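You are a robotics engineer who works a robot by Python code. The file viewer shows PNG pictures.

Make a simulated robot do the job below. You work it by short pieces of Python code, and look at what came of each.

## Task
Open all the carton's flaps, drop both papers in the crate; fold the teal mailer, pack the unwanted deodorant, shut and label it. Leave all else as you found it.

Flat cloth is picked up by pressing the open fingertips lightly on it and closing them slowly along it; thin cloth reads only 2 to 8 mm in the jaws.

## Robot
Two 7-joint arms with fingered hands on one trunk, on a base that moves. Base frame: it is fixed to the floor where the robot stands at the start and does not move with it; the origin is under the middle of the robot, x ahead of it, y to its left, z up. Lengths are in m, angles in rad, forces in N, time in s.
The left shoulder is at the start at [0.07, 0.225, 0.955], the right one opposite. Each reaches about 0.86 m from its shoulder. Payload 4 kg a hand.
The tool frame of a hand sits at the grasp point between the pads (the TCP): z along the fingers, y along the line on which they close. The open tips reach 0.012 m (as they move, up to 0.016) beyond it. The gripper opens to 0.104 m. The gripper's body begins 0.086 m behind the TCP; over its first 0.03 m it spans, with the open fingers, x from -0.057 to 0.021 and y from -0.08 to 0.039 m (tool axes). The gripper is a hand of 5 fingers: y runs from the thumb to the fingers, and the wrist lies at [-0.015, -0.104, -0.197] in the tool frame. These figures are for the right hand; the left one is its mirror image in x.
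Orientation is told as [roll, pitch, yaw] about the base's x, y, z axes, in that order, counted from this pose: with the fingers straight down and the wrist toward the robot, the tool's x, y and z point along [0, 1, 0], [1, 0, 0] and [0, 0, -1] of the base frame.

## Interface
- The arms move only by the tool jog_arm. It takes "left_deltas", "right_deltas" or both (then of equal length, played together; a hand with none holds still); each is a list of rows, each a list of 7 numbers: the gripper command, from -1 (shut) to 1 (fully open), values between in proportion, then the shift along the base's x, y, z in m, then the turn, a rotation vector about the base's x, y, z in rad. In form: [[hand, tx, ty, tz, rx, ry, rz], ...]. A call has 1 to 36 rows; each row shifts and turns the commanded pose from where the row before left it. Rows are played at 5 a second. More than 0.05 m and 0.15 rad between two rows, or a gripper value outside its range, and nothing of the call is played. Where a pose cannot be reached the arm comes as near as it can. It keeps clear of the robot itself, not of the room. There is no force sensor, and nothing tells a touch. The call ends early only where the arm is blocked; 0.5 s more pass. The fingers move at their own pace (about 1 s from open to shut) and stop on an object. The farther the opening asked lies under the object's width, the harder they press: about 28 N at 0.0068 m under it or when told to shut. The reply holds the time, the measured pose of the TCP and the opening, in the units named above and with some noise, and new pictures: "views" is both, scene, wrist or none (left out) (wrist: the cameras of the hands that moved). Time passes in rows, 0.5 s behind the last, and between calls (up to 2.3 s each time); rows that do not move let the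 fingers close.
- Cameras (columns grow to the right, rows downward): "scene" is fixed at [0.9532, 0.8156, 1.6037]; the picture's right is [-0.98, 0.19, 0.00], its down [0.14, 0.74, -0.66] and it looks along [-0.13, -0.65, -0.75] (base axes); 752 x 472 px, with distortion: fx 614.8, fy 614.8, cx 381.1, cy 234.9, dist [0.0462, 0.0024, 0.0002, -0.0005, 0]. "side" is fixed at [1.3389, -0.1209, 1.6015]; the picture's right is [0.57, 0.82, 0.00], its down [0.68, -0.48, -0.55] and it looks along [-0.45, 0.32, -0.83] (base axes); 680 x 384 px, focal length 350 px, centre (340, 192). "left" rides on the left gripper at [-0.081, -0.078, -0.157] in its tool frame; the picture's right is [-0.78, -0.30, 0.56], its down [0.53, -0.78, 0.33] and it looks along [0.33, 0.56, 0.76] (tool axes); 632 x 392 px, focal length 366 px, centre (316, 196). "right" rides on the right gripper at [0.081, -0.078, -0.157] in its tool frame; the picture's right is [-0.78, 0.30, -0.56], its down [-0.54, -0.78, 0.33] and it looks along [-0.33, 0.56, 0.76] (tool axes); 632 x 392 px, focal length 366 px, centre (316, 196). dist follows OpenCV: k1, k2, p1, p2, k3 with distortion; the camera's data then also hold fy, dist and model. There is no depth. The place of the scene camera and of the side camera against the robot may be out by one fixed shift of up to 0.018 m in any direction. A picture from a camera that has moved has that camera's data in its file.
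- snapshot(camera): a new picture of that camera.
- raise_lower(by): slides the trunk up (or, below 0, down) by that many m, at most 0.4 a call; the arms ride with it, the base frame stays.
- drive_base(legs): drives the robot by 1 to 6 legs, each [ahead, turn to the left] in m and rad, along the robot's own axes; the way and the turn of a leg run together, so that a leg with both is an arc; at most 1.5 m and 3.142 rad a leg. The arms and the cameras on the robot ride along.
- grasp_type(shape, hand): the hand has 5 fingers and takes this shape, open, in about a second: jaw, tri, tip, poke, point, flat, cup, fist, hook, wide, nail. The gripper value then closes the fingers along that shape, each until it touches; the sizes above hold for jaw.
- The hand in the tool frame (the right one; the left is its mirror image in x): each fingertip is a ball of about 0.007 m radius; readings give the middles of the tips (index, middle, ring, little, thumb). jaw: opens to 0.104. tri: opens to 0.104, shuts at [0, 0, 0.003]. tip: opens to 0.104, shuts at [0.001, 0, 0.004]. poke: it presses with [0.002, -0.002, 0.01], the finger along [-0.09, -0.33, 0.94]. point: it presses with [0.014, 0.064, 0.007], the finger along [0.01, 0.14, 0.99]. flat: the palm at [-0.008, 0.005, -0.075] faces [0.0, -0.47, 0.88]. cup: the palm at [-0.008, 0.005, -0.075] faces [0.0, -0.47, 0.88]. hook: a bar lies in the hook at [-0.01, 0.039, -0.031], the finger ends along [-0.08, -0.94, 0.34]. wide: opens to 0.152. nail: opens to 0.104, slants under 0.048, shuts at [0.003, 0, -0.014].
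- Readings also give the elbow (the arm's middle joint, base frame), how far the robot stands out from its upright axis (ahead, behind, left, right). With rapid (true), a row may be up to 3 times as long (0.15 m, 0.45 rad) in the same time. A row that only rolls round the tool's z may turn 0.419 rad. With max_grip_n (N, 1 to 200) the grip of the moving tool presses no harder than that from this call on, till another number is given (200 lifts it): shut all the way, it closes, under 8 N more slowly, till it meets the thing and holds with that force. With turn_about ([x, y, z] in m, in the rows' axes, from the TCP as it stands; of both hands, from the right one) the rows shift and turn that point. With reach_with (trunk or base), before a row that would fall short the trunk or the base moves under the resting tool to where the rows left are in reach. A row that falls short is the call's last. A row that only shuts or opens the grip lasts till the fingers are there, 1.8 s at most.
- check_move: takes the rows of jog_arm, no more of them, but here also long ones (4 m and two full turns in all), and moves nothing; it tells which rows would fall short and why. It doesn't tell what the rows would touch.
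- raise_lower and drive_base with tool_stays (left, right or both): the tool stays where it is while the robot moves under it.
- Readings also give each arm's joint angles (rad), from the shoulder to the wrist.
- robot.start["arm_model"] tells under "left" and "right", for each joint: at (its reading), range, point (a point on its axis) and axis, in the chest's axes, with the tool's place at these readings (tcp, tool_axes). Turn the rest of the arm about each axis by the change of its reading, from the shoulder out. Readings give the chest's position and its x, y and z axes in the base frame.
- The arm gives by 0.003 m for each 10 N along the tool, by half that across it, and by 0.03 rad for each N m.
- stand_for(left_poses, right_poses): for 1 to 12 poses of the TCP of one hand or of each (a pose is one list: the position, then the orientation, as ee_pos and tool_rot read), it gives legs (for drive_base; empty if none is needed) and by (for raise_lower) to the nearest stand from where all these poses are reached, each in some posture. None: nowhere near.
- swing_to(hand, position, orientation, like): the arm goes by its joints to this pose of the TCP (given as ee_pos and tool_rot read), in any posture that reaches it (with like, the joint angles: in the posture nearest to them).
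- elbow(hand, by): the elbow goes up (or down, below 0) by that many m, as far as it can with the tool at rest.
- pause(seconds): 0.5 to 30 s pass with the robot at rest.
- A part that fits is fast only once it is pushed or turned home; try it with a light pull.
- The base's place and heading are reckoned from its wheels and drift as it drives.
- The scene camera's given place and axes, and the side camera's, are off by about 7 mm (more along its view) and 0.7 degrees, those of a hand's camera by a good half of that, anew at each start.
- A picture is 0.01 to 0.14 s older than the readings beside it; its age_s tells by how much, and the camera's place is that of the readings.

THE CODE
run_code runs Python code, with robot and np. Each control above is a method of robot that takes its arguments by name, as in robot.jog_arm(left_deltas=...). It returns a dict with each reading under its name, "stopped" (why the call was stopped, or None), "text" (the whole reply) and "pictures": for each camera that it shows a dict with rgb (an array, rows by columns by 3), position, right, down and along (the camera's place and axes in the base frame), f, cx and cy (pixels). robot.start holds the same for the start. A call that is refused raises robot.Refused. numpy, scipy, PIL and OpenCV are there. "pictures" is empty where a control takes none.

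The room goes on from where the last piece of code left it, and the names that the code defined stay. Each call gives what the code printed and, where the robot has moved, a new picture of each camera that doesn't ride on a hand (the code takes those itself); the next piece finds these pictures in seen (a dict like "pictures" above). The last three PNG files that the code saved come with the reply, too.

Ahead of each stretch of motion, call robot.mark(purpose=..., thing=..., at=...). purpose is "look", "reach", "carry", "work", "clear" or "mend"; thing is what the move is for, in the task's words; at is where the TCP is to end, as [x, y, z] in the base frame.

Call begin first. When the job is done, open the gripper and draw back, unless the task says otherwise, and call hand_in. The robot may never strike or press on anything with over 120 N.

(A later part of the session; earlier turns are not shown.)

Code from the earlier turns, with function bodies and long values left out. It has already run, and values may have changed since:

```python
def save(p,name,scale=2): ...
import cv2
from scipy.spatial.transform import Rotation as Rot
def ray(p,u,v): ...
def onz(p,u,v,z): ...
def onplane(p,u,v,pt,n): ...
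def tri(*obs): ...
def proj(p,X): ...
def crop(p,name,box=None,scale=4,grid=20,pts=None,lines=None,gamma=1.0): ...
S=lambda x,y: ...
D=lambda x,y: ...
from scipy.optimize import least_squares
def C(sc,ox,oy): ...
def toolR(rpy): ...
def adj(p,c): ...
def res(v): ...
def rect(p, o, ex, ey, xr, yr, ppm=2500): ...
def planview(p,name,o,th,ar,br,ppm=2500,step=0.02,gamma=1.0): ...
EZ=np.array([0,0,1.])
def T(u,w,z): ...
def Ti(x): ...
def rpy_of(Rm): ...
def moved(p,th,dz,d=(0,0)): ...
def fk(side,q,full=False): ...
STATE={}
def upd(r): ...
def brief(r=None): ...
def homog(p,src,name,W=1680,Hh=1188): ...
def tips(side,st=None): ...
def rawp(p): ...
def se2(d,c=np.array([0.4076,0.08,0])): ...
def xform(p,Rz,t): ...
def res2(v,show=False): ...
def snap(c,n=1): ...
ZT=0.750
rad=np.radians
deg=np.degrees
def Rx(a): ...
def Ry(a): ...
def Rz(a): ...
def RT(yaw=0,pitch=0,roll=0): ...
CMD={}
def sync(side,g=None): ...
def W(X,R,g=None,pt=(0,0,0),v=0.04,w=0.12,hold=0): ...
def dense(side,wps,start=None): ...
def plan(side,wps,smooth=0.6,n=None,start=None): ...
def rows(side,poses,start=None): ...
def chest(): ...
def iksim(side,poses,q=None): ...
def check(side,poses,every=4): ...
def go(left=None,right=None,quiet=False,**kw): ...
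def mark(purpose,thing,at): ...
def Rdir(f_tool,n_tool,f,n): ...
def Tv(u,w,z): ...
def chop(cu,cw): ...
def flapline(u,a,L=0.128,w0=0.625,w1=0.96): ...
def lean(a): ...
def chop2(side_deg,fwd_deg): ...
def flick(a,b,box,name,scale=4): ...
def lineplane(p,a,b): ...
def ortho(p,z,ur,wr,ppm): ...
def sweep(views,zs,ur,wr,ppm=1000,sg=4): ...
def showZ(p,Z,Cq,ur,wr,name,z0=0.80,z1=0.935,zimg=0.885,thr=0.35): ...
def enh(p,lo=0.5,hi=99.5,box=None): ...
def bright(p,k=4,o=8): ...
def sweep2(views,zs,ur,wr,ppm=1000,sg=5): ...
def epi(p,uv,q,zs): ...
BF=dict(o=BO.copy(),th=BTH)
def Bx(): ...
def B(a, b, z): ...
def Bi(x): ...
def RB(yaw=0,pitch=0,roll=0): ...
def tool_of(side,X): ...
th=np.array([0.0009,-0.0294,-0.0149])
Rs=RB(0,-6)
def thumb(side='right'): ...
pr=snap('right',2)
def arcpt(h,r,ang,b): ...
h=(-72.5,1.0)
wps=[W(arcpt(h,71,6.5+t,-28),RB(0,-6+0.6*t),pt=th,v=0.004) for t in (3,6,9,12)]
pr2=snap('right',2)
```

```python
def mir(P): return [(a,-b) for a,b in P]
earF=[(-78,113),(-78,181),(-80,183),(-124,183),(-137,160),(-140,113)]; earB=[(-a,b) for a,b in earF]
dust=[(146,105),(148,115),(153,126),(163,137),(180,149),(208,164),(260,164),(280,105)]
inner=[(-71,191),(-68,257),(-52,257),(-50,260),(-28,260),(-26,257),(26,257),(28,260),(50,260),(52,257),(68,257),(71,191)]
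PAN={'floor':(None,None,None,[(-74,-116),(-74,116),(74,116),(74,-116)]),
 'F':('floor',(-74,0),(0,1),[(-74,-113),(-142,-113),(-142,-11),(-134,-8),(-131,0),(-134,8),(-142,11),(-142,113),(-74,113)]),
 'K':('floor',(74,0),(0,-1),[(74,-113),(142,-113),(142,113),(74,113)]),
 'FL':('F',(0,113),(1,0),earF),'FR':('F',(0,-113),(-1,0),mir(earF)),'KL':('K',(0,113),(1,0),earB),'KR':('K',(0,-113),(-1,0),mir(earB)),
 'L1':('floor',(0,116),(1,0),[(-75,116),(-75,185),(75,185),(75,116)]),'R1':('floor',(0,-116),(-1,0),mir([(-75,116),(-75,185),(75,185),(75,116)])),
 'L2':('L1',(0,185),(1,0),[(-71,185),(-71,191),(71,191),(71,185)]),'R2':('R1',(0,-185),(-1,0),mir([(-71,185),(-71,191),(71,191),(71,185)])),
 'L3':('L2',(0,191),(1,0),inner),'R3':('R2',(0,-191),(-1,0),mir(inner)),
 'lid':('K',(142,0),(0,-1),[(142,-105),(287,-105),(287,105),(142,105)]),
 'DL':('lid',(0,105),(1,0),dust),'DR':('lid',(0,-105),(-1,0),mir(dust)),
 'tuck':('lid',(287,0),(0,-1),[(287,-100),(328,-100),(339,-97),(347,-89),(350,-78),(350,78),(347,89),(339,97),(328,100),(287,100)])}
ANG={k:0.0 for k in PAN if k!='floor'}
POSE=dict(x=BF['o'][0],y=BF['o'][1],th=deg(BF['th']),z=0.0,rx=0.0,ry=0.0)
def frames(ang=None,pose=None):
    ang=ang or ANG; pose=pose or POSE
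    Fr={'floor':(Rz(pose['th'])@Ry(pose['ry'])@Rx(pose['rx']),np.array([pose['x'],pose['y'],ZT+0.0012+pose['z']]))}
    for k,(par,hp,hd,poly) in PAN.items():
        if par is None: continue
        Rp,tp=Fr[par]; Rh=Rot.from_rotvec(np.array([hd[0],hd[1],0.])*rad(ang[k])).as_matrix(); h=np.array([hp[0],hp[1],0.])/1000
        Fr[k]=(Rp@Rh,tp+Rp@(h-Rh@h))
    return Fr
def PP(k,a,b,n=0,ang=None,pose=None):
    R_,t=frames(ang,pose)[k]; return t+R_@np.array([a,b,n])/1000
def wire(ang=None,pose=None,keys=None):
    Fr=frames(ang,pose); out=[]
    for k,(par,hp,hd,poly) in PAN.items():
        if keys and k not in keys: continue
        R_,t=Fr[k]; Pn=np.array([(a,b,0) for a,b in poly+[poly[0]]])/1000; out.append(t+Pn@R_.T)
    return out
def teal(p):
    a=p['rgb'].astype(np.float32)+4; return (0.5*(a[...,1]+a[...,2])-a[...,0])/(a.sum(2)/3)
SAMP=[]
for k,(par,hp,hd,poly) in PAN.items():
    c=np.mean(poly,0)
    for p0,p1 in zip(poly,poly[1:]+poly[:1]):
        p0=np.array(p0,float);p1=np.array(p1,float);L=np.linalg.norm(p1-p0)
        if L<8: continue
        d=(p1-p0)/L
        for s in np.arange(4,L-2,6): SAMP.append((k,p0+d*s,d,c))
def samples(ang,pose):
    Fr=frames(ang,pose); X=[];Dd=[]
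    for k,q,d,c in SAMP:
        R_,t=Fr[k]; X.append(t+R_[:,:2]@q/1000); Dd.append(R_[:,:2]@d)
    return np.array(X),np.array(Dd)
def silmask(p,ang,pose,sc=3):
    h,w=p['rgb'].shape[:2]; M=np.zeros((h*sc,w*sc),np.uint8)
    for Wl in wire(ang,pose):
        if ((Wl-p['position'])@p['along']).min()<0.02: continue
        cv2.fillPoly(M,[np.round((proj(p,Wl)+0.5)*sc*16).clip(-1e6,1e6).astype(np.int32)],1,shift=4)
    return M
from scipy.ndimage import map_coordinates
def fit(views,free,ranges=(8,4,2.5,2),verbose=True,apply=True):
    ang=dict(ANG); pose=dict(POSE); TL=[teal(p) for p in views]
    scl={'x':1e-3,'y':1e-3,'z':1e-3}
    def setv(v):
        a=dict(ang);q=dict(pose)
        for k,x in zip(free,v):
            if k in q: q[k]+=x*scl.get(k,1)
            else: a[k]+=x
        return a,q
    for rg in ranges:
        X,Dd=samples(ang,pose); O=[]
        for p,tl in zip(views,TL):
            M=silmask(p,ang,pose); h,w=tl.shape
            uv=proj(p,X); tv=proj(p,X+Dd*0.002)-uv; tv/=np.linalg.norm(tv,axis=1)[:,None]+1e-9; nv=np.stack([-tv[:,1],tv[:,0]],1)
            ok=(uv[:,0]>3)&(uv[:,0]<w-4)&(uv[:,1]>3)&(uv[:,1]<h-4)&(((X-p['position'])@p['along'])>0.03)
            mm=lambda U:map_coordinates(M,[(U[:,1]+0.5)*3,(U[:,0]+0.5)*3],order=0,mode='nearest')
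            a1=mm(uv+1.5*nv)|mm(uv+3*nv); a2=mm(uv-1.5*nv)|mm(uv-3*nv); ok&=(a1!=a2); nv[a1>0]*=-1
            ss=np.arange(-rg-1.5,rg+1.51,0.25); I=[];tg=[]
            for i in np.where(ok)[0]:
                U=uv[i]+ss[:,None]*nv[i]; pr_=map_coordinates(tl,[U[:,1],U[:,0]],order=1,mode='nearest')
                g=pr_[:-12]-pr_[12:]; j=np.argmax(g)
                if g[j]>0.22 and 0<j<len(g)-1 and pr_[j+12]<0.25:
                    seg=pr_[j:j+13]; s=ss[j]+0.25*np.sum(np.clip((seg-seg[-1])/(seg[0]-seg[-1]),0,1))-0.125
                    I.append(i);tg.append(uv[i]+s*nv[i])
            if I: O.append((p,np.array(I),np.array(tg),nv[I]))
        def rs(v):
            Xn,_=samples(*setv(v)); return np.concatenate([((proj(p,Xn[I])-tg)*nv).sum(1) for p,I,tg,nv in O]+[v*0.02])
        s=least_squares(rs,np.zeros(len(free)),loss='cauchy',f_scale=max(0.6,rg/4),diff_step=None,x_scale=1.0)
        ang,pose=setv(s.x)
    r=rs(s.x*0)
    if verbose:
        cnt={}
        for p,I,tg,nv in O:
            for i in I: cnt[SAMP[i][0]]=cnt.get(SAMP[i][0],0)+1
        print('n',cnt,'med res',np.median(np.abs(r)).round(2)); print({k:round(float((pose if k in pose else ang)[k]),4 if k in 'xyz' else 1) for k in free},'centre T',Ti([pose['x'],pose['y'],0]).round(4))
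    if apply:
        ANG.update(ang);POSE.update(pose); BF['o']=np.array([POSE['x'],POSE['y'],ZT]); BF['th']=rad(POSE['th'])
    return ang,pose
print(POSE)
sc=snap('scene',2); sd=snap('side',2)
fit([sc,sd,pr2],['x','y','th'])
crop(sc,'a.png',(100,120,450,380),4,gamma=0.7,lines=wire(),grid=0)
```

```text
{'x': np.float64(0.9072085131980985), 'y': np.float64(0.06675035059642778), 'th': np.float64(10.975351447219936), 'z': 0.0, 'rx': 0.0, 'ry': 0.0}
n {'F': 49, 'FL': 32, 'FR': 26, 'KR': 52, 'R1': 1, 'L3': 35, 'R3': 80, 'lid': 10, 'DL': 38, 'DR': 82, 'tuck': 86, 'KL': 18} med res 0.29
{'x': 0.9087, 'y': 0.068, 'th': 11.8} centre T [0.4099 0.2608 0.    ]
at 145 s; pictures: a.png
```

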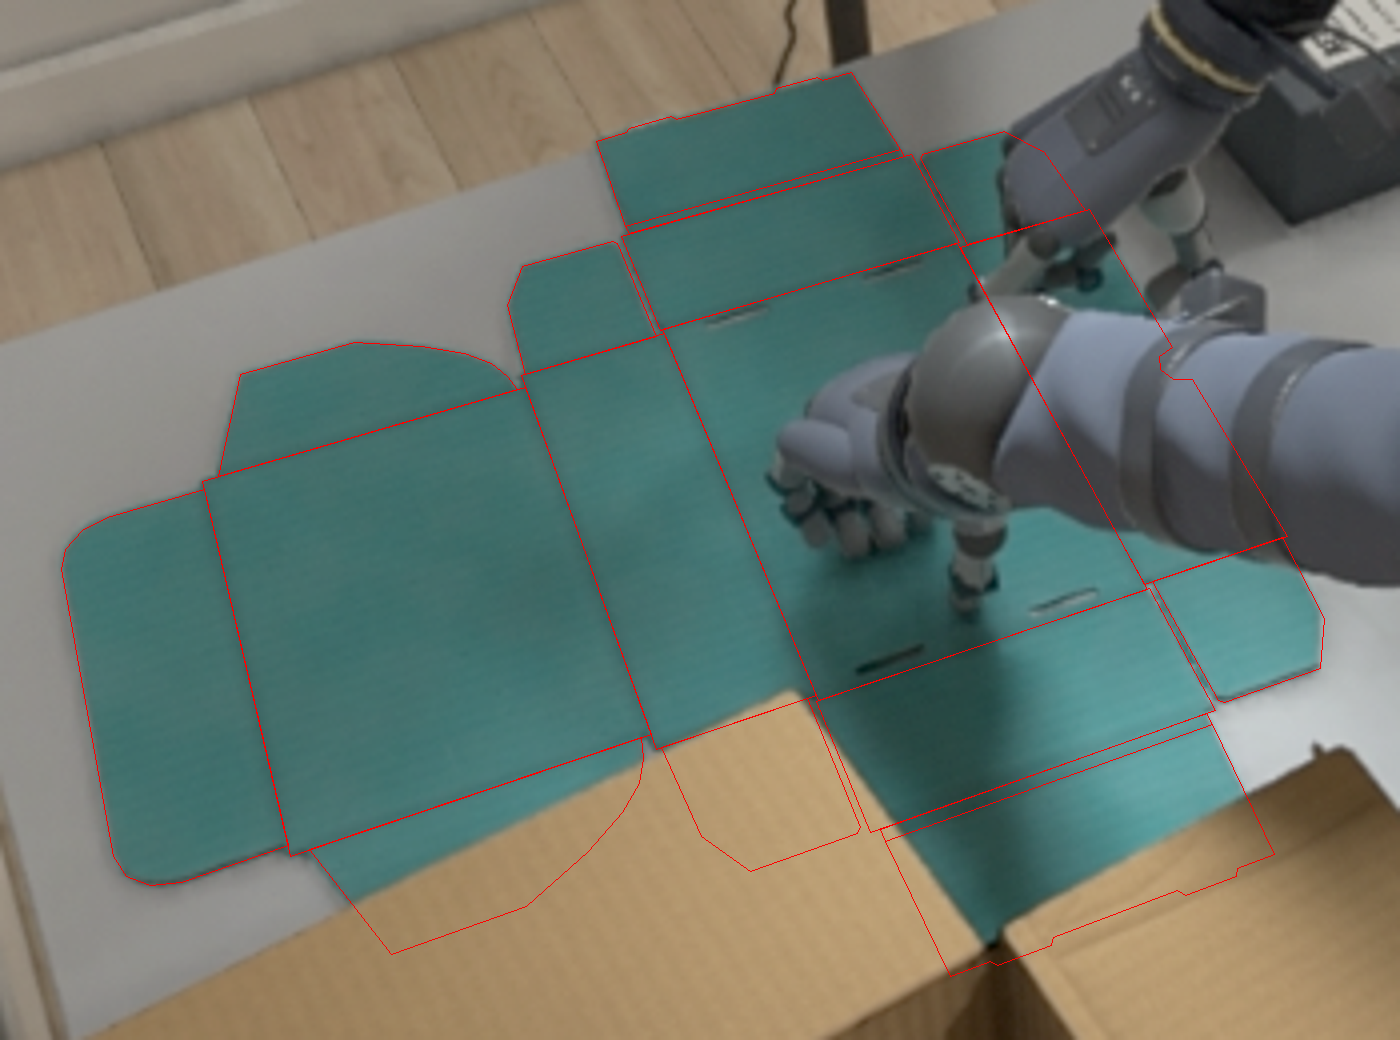

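```python
sync('right')
mark('mend',"the teal mailer's front wall",B(-112,-28,20))
go(right=plan('right',[W(B(-113,-28,22),RB(0,-4),g=0.35,v=0.006)],smooth=0.3))
print(STATE['right_fingertips'],thumb())
pr=snap('right',3); sc=snap('scene',3); sd=snap('side',3)
crop(pr,'a.png',(180,150,420,392),4.5,gamma=0.6,pts=tips('right'))
crop(sc,'b.png',(330,150,450,240),9,gamma=0.6,pts=tips('right'))
pl=snap('left',2); crop(pl,'c.png',None,2,gamma=0.6,pts=tips('right'))
```

```text
right at T [0.2961 0.2432 0.7721] err mm [1.  1.  0.1] rot err [ 0.001  0.    -0.002] gap 0.0702 elbow [-0.003 -0.004  1.043] q [0.3, 0.593, -1.264, 1.834, -0.232, -1.08, 1.3]
t 146.6 chest z 1.31
[[0.0003, 0.0416, 0.0028], [-0.0093, -0.0038, -0.0469], [-0.025, -0.0064, -0.0562], [-0.0363, -0.0085, -0.0628], [-0.0003, -0.0422, 0.0016]] [-153.8089  -27.4667   17.552 ]
at 147 s; pictures: scene, side, a.png, b.png, c.png
```

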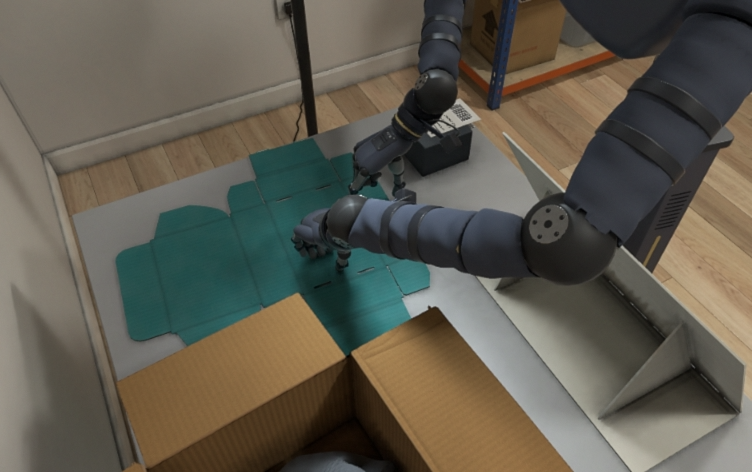

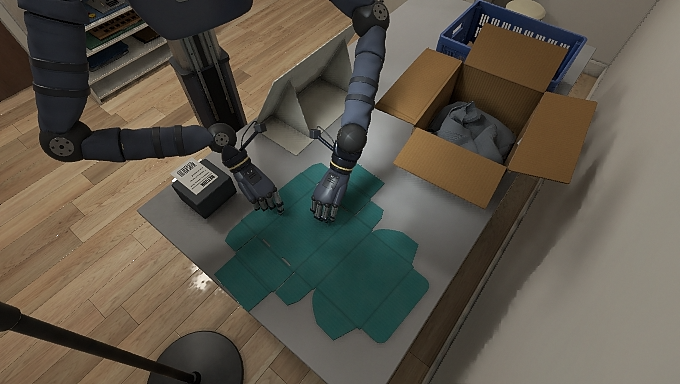

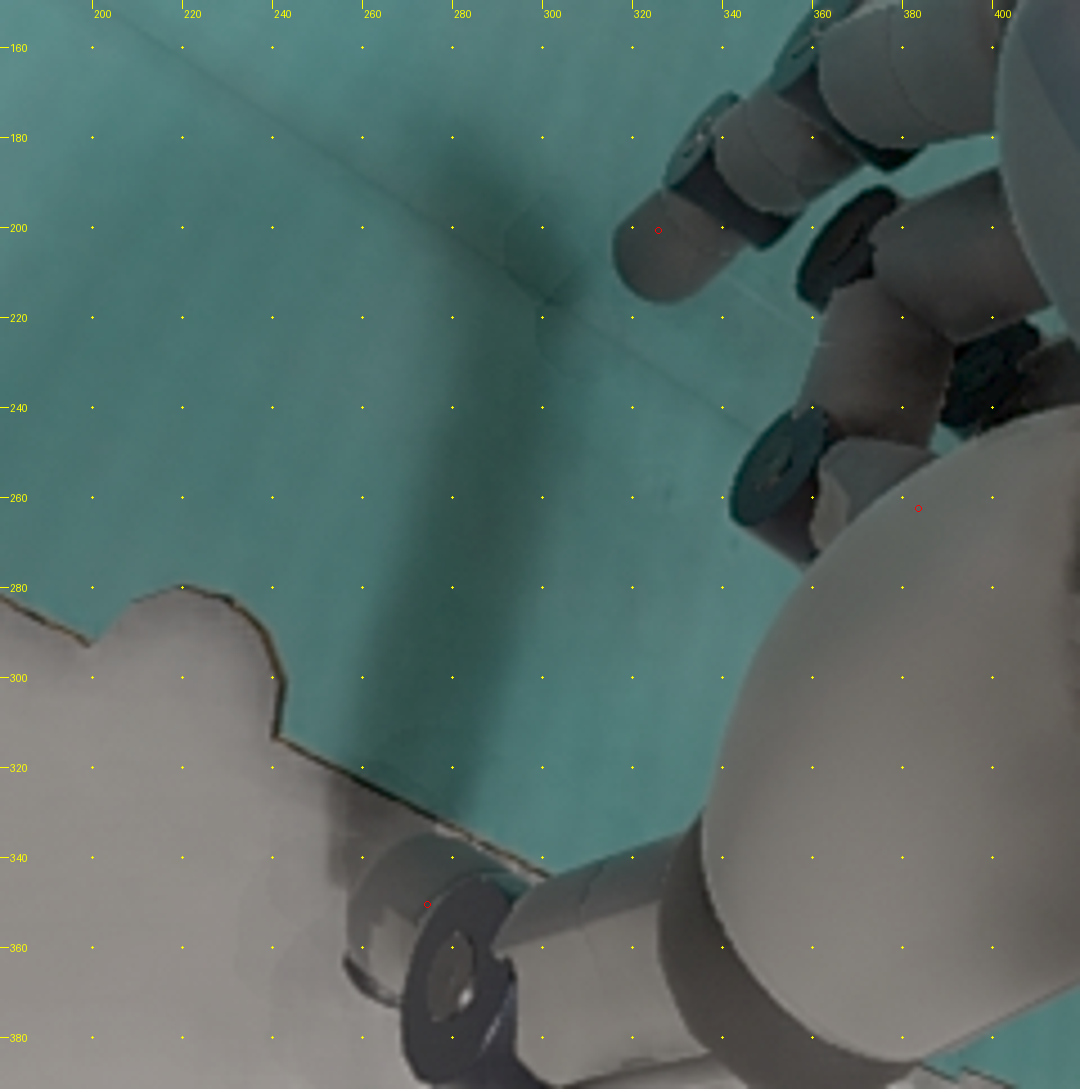

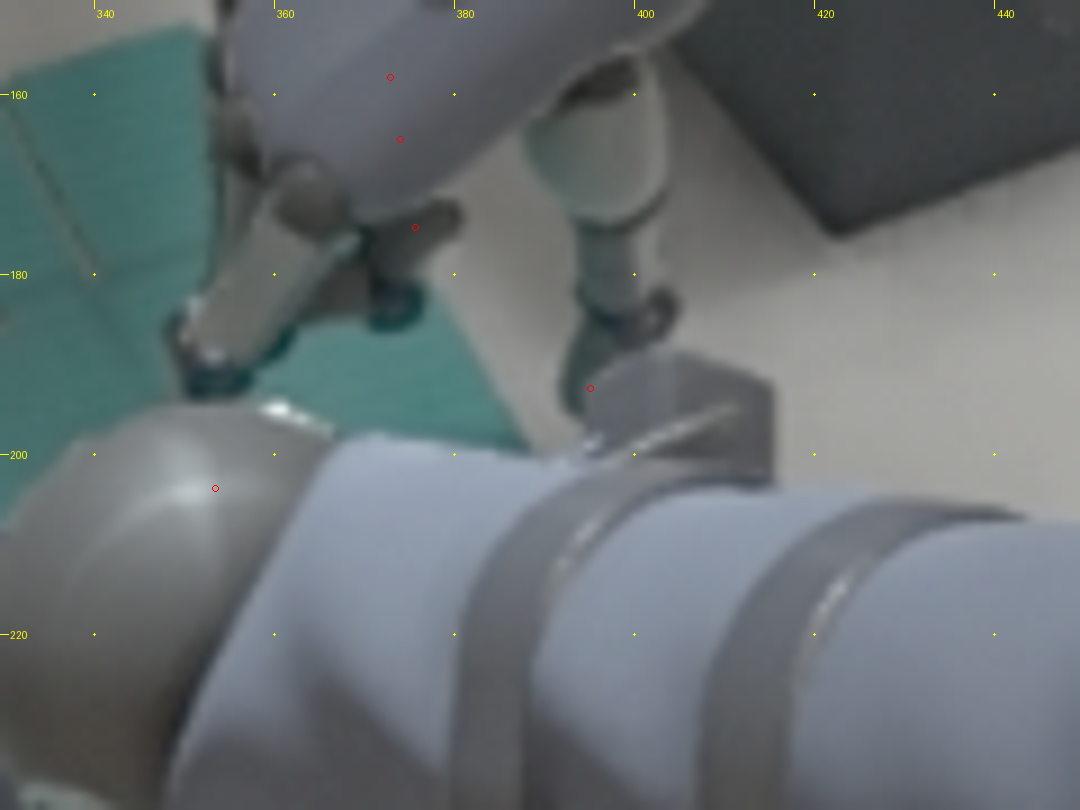

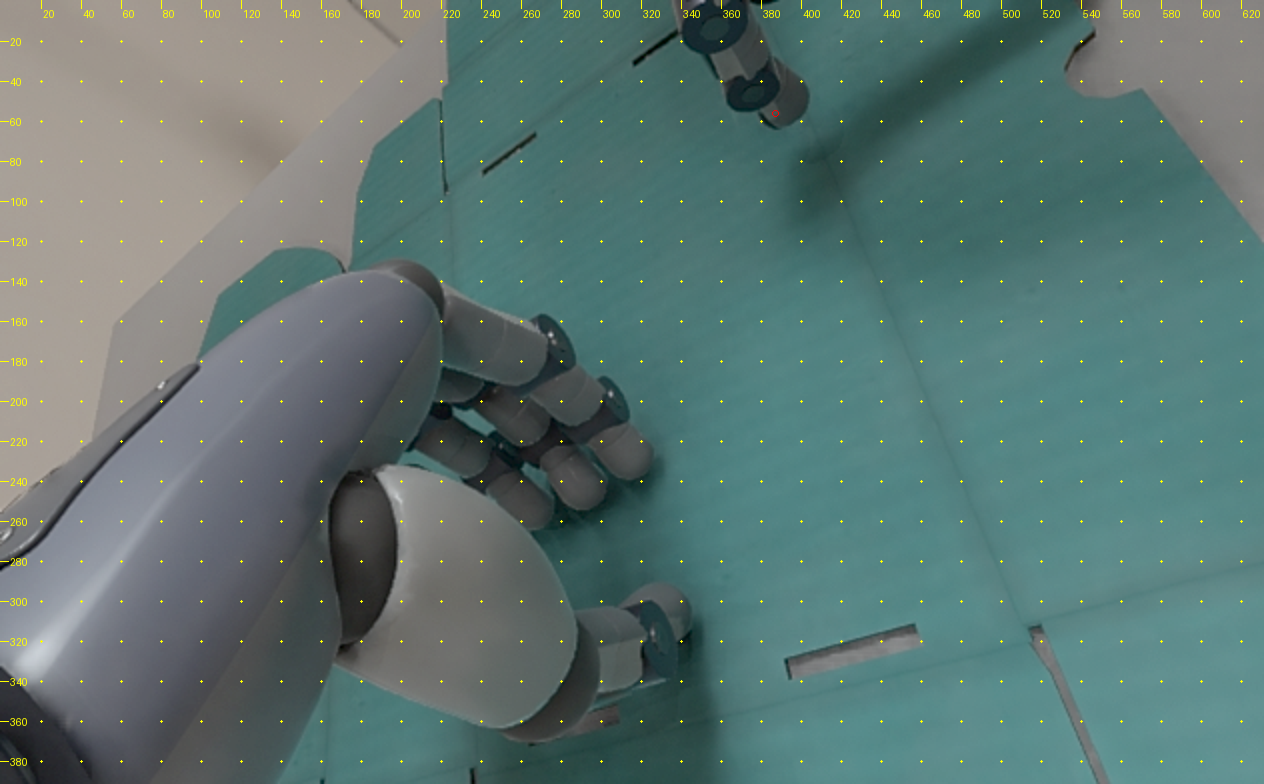

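```python
def on_toolplane(side,p,uv,x):
    Rm=toolR(STATE[side+'_tool_rot']); o=np.array(STATE[side+'_ee_pos']); return tool_of(side,onplane(p,*uv,o+Rm[:,0]*x,Rm[:,0]))
for x in (0.005,0.007): print(on_toolplane('right',pr,(279.5,366),x),on_toolplane('right',pr,(334,182),x))
for x in (0.003,0.005): print('nail corner',on_toolplane('right',pr,(256,363),x),on_toolplane('right',pr,(268,372),x))
crop(pr,'a.png',(245,325,305,392),16,gamma=0.55,grid=10)
crop(pl,'b.png',(335,0,415,75),12,gamma=0.55,grid=10)
```

```text
[ 0.005  -0.0502 -0.0175] [ 0.005   0.047  -0.0085]
[ 0.007  -0.0508 -0.0213] [ 0.007   0.0436 -0.0126]
nail corner [ 0.003  -0.0488  0.0082] [ 0.003  -0.0521 -0.0059]
nail corner [ 0.005  -0.0495  0.0038] [ 0.005  -0.0526 -0.0099]
at 147 s; pictures: a.png, b.png
```

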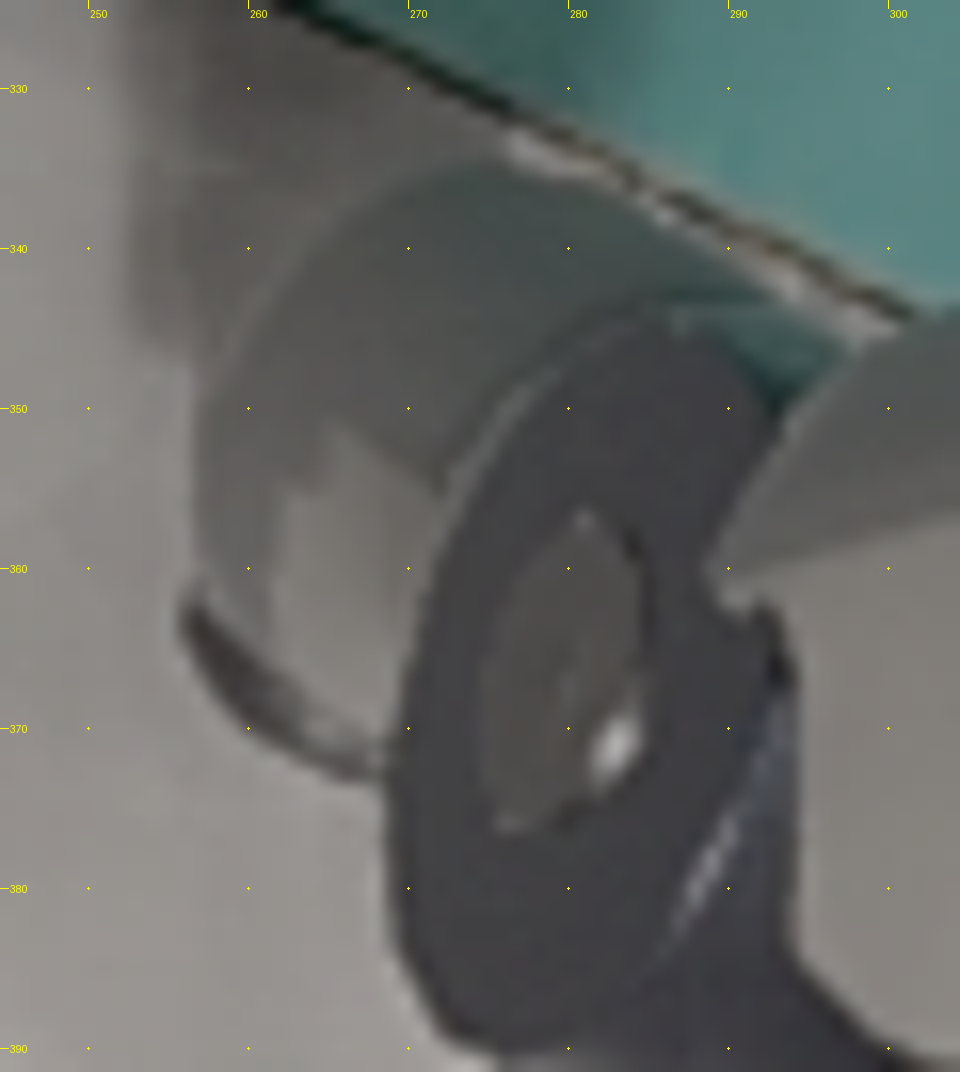

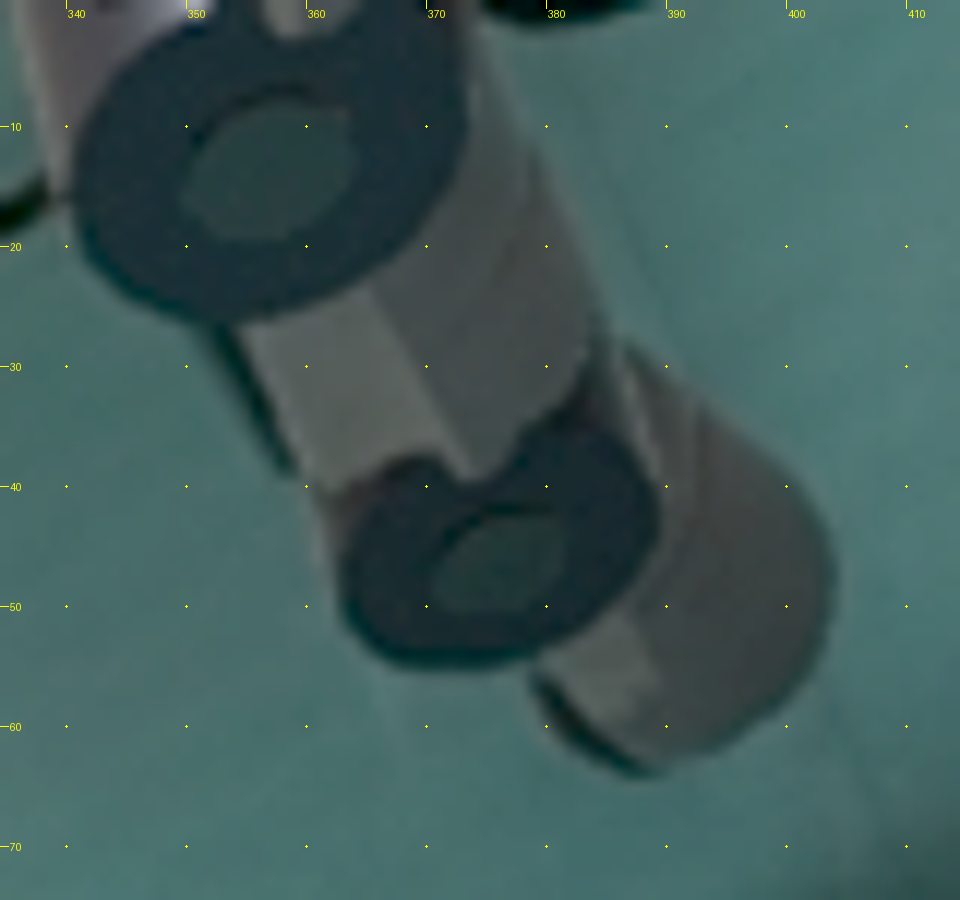

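```python
th=np.array([0.0,-0.0422,0.002]); Rs=RB(0,-28)
mark('work',"the teal mailer's front wall",B(-105,-22,28))
go(right=plan('right',[W(B(-153,-22,15),Rs,pt=th,v=0.01,w=0.1),W(B(-151,-22,7.5),Rs,pt=th,v=0.004)],smooth=0.3))
print(thumb(),STATE['right_fingertips'][4])
pr=snap('right',2); crop(pr,'a.png',(200,290,340,392),8,gamma=0.6,pts=tips('right'),lines=[[B(-142,140,2.4),B(-142,-70,2.4)]])
```

```text
right at T [0.2943 0.2505 0.7823] err mm [0.1 1.8 3.2] rot err [0.002 0.003 0.001] gap 0.0707 elbow [-0.05   0.014  1.027] q [0.12, 0.581, -1.286, 1.754, -0.967, -1.004, 1.709]
t 148.7 chest z 1.3111
[-151.5116  -20.3089   10.8   ] [-0.0001, -0.043, 0.0016]
at 149 s; pictures: scene, side, a.png
```

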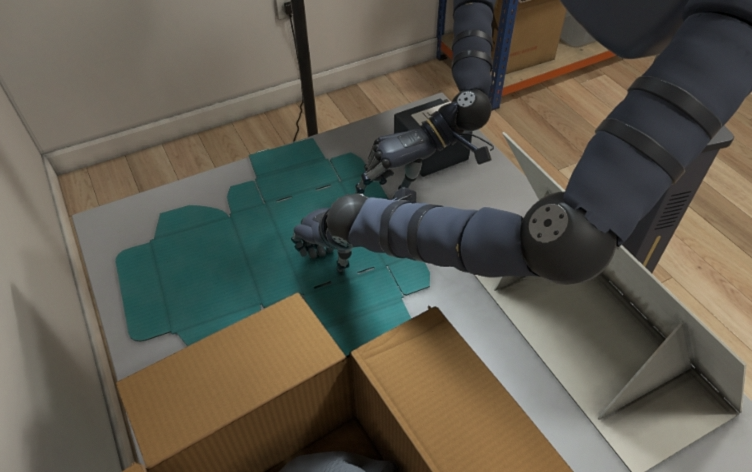

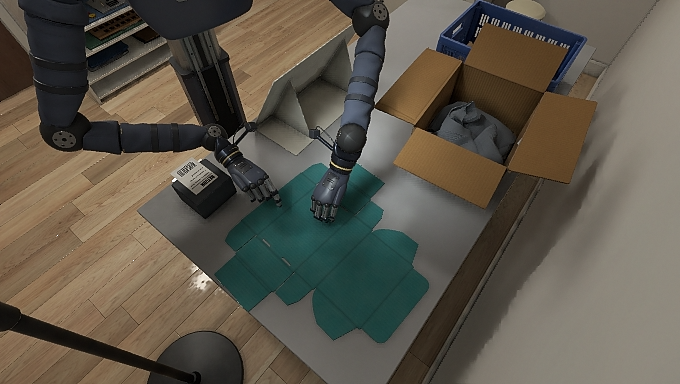

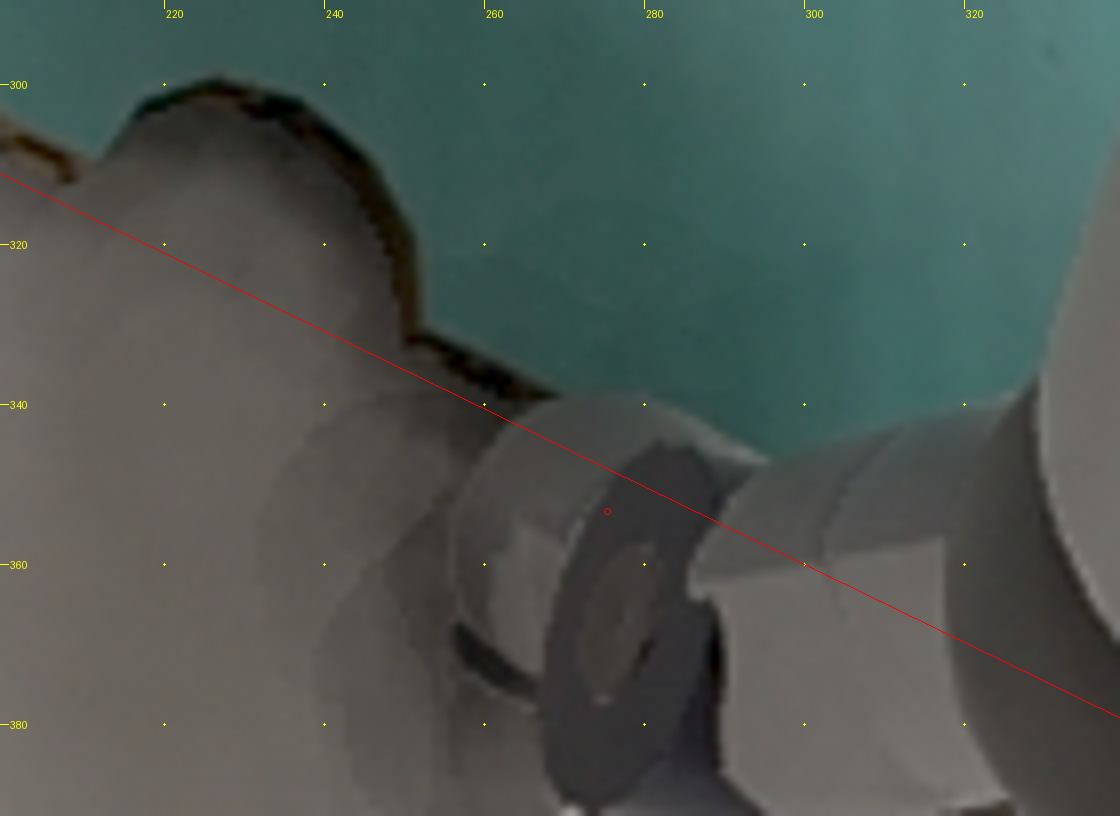

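```python
ims=[]
for a in (-141,-136):
    go(right=plan('right',[W(B(a,-22,7.5),Rs,pt=th,v=0.003)],smooth=0))
    print(thumb(),STATE['right_fingertips'][4])
    pr=snap('right',2); crop(pr,'a%d.png'%len(ims),(180,290,340,392),7,gamma=0.6,pts=tips('right'),lines=[[B(-142,140,2.4),B(-142,-70,2.4)]]); ims.append(pr)
```

```text
right at T [0.302  0.25   0.7807] err mm [-2.2  1.6  1.6] rot err [0.004 0.004 0.004] gap 0.0704 elbow [-0.045  0.016  1.027] q [0.134, 0.569, -1.278, 1.737, -0.951, -0.988, 1.702]
t 150.0 chest z 1.311
[-142.9014  -21.7447    9.2128] [-0.0017, -0.0422, 0.002]
right at T [0.3052 0.249  0.7813] err mm [-3.8  0.5  2.2] rot err [0.002 0.008 0.   ] gap 0.0707 elbow [-0.043  0.013  1.026] q [0.143, 0.567, -1.272, 1.737, -0.93, -0.984, 1.686]
t 150.9 chest z 1.311
[-141.3494  -22.905     8.8496] [-0.0022, -0.0441, 0.0023]
at 151 s; pictures: scene, side, a0.png, a1.png
```

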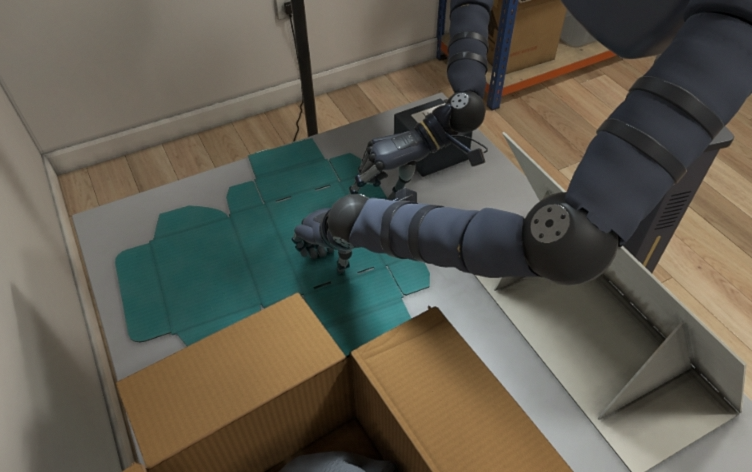

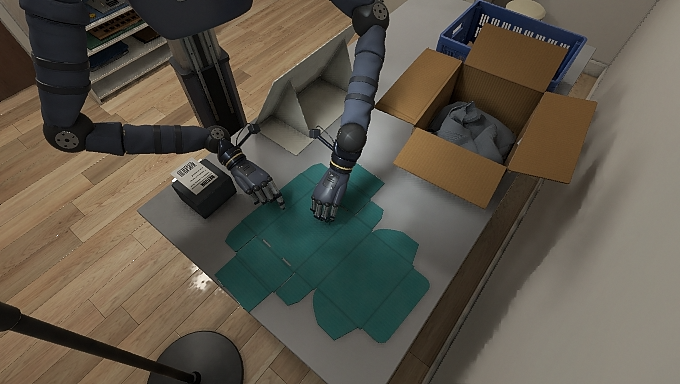

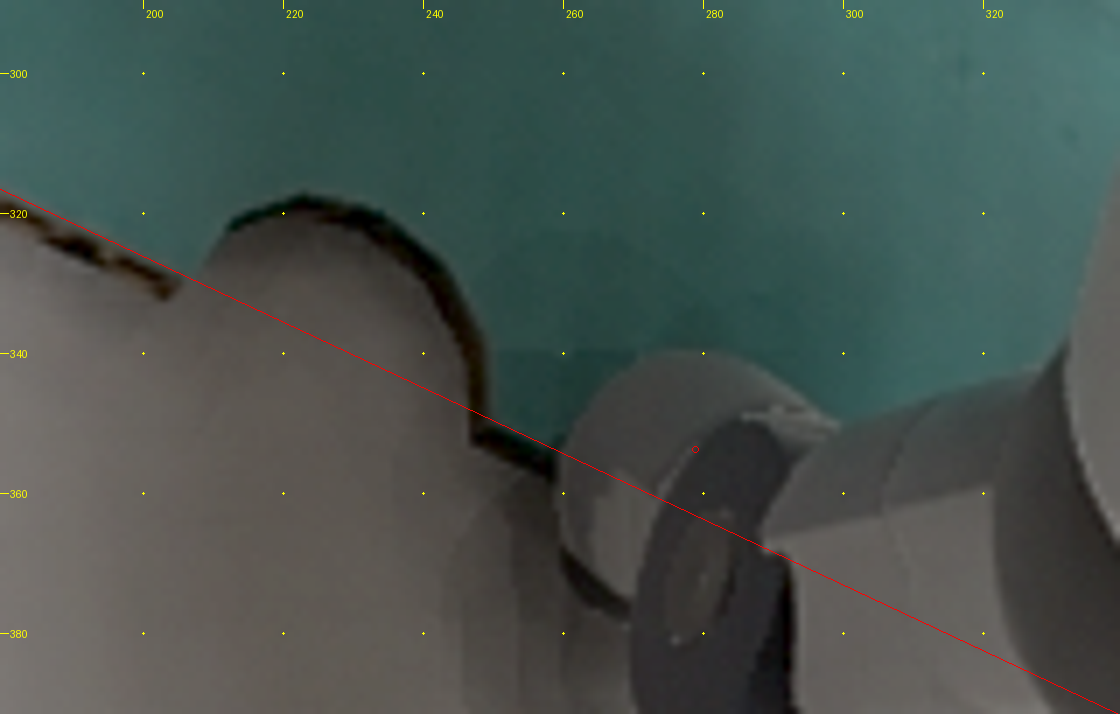

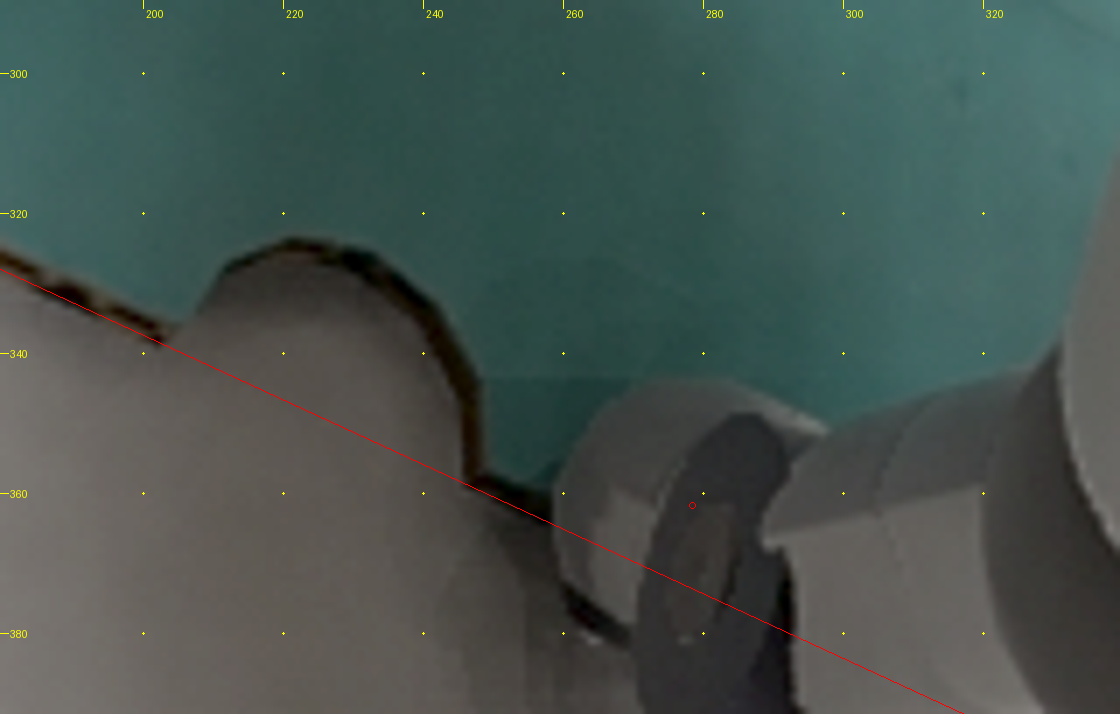

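```python
h=(-74,1.2)
wps=[W(arcpt(h,62.5,5.8+t,-22),RB(0,-28+0.6*max(t-2,0)),pt=th,v=0.003) for t in (3,6,9,12,14)]
go(right=plan('right',wps,smooth=0))
print(thumb(),STATE['right_fingertips'][4])
pr=snap('right',2); crop(pr,'a.png',(0,130,400,392),3,gamma=0.6,pts=tips('right'),lines=[[B(-142,140,2.3),B(-142,-70,2.3)]])
```

```text
right at T [0.3139 0.2476 0.7903] err mm [-0.6  0.5  1.1] rot err [ 0.005 -0.001  0.004] gap 0.0707 elbow [-0.029  0.005  1.036] q [0.197, 0.581, -1.25, 1.805, -0.684, -0.998, 1.517]
t 152.5 chest z 1.3107
[-134.1284  -20.7593   22.828 ] [0.0007, -0.0432, 0.0022]
at 152 s; pictures: scene, side, a.png
```

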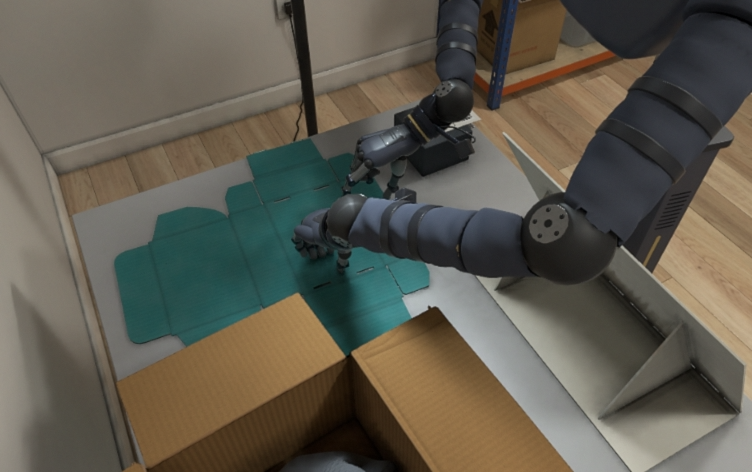

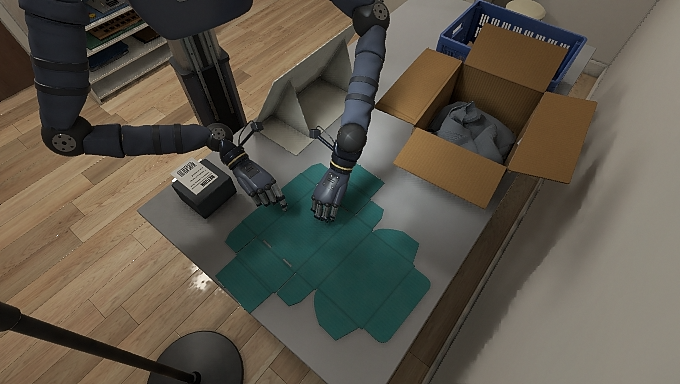

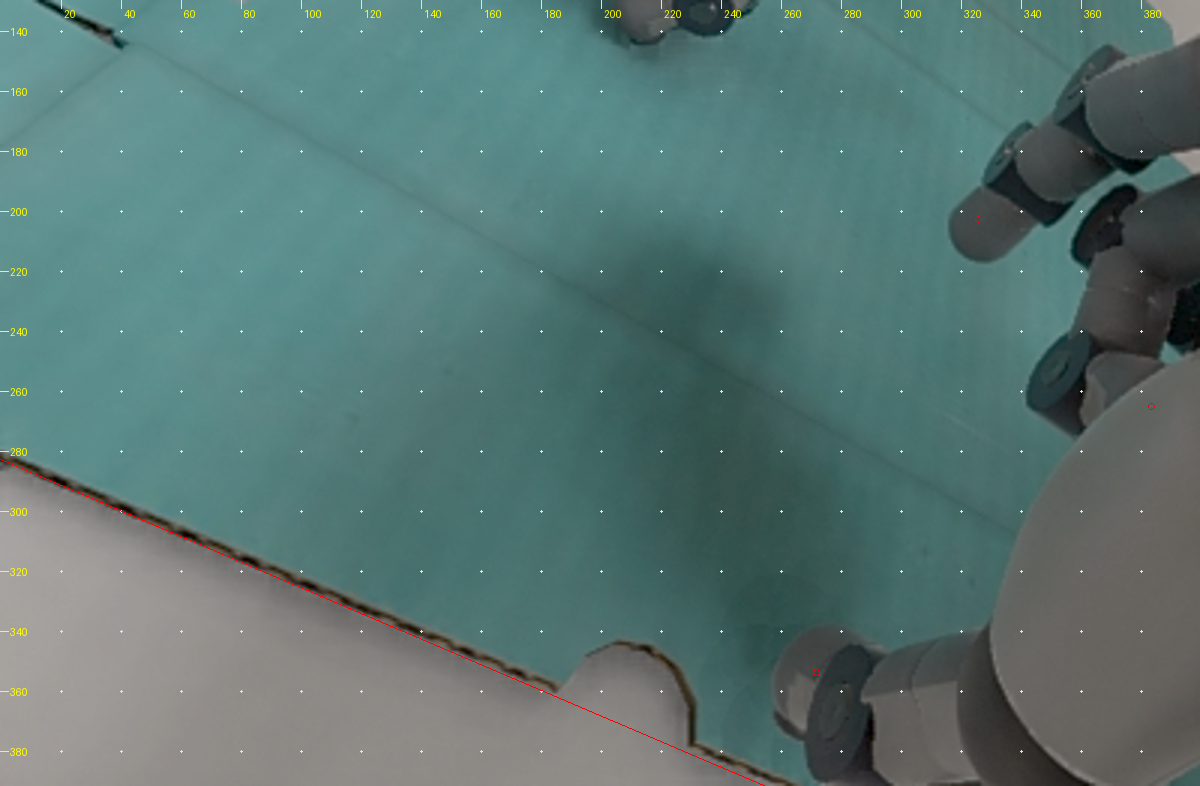

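```python
sync('right')
midR=np.array([-0.0105,0.1064,-0.0192])
sc=snap('scene',2); sd=snap('side',2); fit([sc,sd],['x','y','th'])
mark('mend',"the teal mailer's front wall",B(-262,36,50))
ps=plan('right',[W(B(-150,0,70),RB(0,-10),g=1.0),W(B(-165,27,45),RB(0,22),pt=midR)]); check('right',ps,3)
go(right=ps,left=plan('left',[W(CMD['left'][0]-0.0015*EZ,CMD['left'][1],v=0.002)],smooth=0))
upd(robot.grasp_type(shape='flat',hand='right')); print(STATE['right_fingertips'])
```

```text
n {'F': 36, 'K': 2, 'FL': 32, 'FR': 27, 'KR': 36, 'R1': 1, 'L3': 36, 'R3': 80, 'lid': 8, 'DL': 35, 'DR': 60, 'tuck': 86, 'KL': 18} med res 0.21
{'x': 0.9103, 'y': 0.0683, 'th': 12.6} centre T [0.4116 0.2606 0.    ]
0 tcp [0.31  0.249 0.792] elbow [-0.03   0.006  1.033] wrist [0.143 0.247 0.942] q [ 0.2   0.59 -1.25  1.83 -0.66 -1.01  1.5 ] err 0.0001
3 tcp [0.233 0.282 0.819] elbow [-0.034  0.005  1.033] wrist [0.118 0.275 1.011] q [ 0.19  0.6  -1.27  2.08 -0.3  -1.3   1.25] err 0.0000
6 tcp [0.161 0.31  0.817] elbow [-0.03   0.025  1.021] wrist [0.117 0.298 1.037] q [ 0.18  0.52 -1.25  2.14  0.01 -1.54  1.15] err 0.0000
8 tcp [0.144 0.317 0.817] elbow [-0.029  0.032  1.018] wrist [0.12  0.304 1.039] q [ 0.17  0.5  -1.24  2.13  0.08 -1.59  1.14] err 0.0000
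9 rows; every row is in reach
right fingertips at the last pose, as now bent (base frame): [[0.675, 0.055, 0.798], [0.653, 0.041, 0.862], [0.657, 0.026, 0.871], [0.661, 0.014, 0.877], [0.598, 0.038, 0.831]]
left at T [0.4211 0.3306 0.7654] err mm [ 1.4 -2.2  5.9] rot err [-0.003 -0.006  0.005] gap 0.0319 elbow [0.295 0.678 1.102] q [0.838, 0.412, -1.52, 1.215, 1.401, -0.543, -0.641]
right at T [0.1432 0.3166 0.8164] err mm [-0.7 -1.  -0.7] rot err [-0.007  0.003 -0.004] gap 0.0925 elbow [-0.024  0.033  1.016] q [0.178, 0.496, -1.253, 2.129, 0.084, -1.604, 1.152]
t 154.9 chest z 1.3107
[[0.0112, 0.0949, -0.0223], [-0.0114, 0.1041, -0.0171], [-0.0312, 0.0916, -0.0171], [-0.0556, 0.067, -0.0279], [0.0472, 0.0524, -0.0458]]
at 156 s; pictures: scene, side
```

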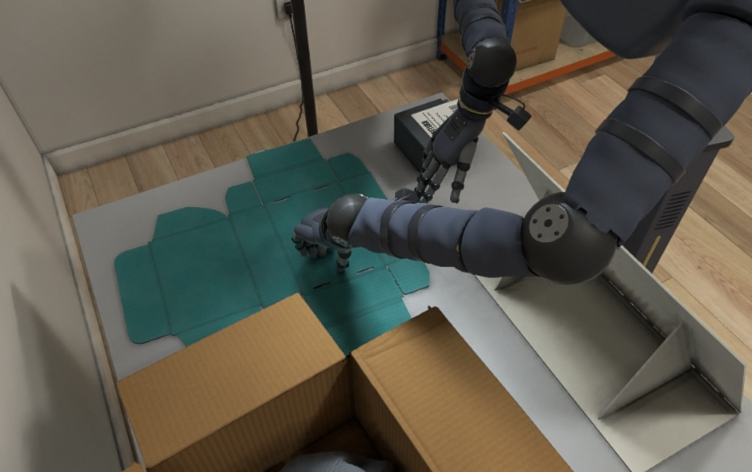

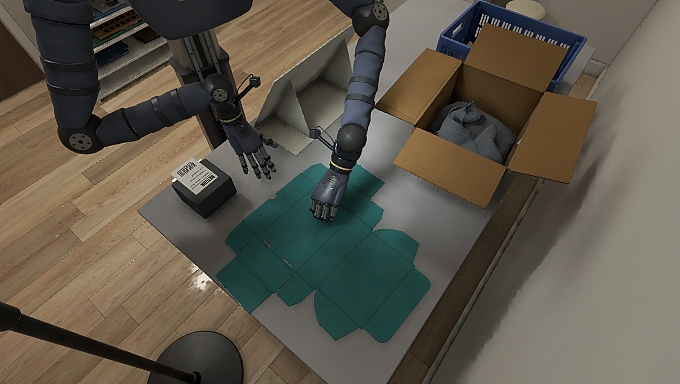

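```python
import inspect
ps=snap('scene',3); pd=snap('side',3); pr=snap('right',2); pl=snap('left',2)
wl=wire()
crop(ps,'a1.png',None,2,50)
crop(pd,'a2.png',None,2,50)
from PIL import Image
im=np.concatenate([pl['rgb'],pr['rgb']],1)
Image.fromarray(np.clip(im,0,255).astype(np.uint8)).save('a3.png')
brief()
print(STATE['text'])
```

```text
left tcp [0.899  0.1376 0.7656] T [0.4206 0.3302 0.7656] rot [0.004, 0.0, -1.204] gap 0.0323 elbowT [0.2986 0.6796 1.1063] q [0.841, 0.41, -1.522, 1.215, 1.396, -0.548, -0.635]
right tcp [0.6375 0.0448 0.8165] T [0.1435 0.3165 0.8165] rot [-0.007, 0.388, 0.213] gap 0.0002 elbowT [-0.0238  0.0332  1.0157] q [0.178, 0.494, -1.253, 2.129, 0.084, -1.604, 1.152]
t 155.8 base [0.4076, 0.0798, 0.068] chest z 1.3107
time_s: 155.8
left_ee_pos: [0.899, 0.1376, 0.7656]
left_tool_rot: [0.004, 0.0, -1.204]
left_finger_gap: 0.0323
left_shape: jaw
left_fingertips: [[-0.0068, 0.0252, 0.0037], [0.011, 0.0231, 0.0039], [0.0262, 0.0241, 0.0003], [0.0435, 0.0267, -0.0125], [0.0005, -0.0243, 0.003]]
left_joint angles: [0.841, 0.41, -1.522, 1.215, 1.396, -0.548, -0.635]
left_elbow: [0.6818, 0.4372, 1.1063]
right_ee_pos: [0.6375, 0.0448, 0.8165]
right_tool_rot: [-0.007, 0.388, 0.213]
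right_finger_gap: 0.0002
right_shape: flat
right_fingertips: [[0.0112, 0.0949, -0.0223], [-0.0114, 0.1041, -0.0171], [-0.0312, 0.0916, -0.0171], [-0.0556, 0.067, -0.0279], [0.0472, 0.0524, -0.0458]]
right_joint angles: [0.178, 0.494, -1.253, 2.129, 0.084, -1.604, 1.152]
right_elbow: [0.5587, -0.2746, 1.0157]
trunk travel left (down, up): [-0.806, 0.134]
robot x, y, heading: [0.4076, 0.0798, 0.068]
stands out: [0.566, 0.27, 0.408, 0.435]
chest position: [0.4016, 0.08, 1.3107]
chest axes: [[0.9978, 0.0668, 0.0011], [-0.0668, 0.9978, 0.0001], [-0.0011, -0.0002, 1.0]]
at 156 s; pictures: a1.png, a2.png, a3.png
```

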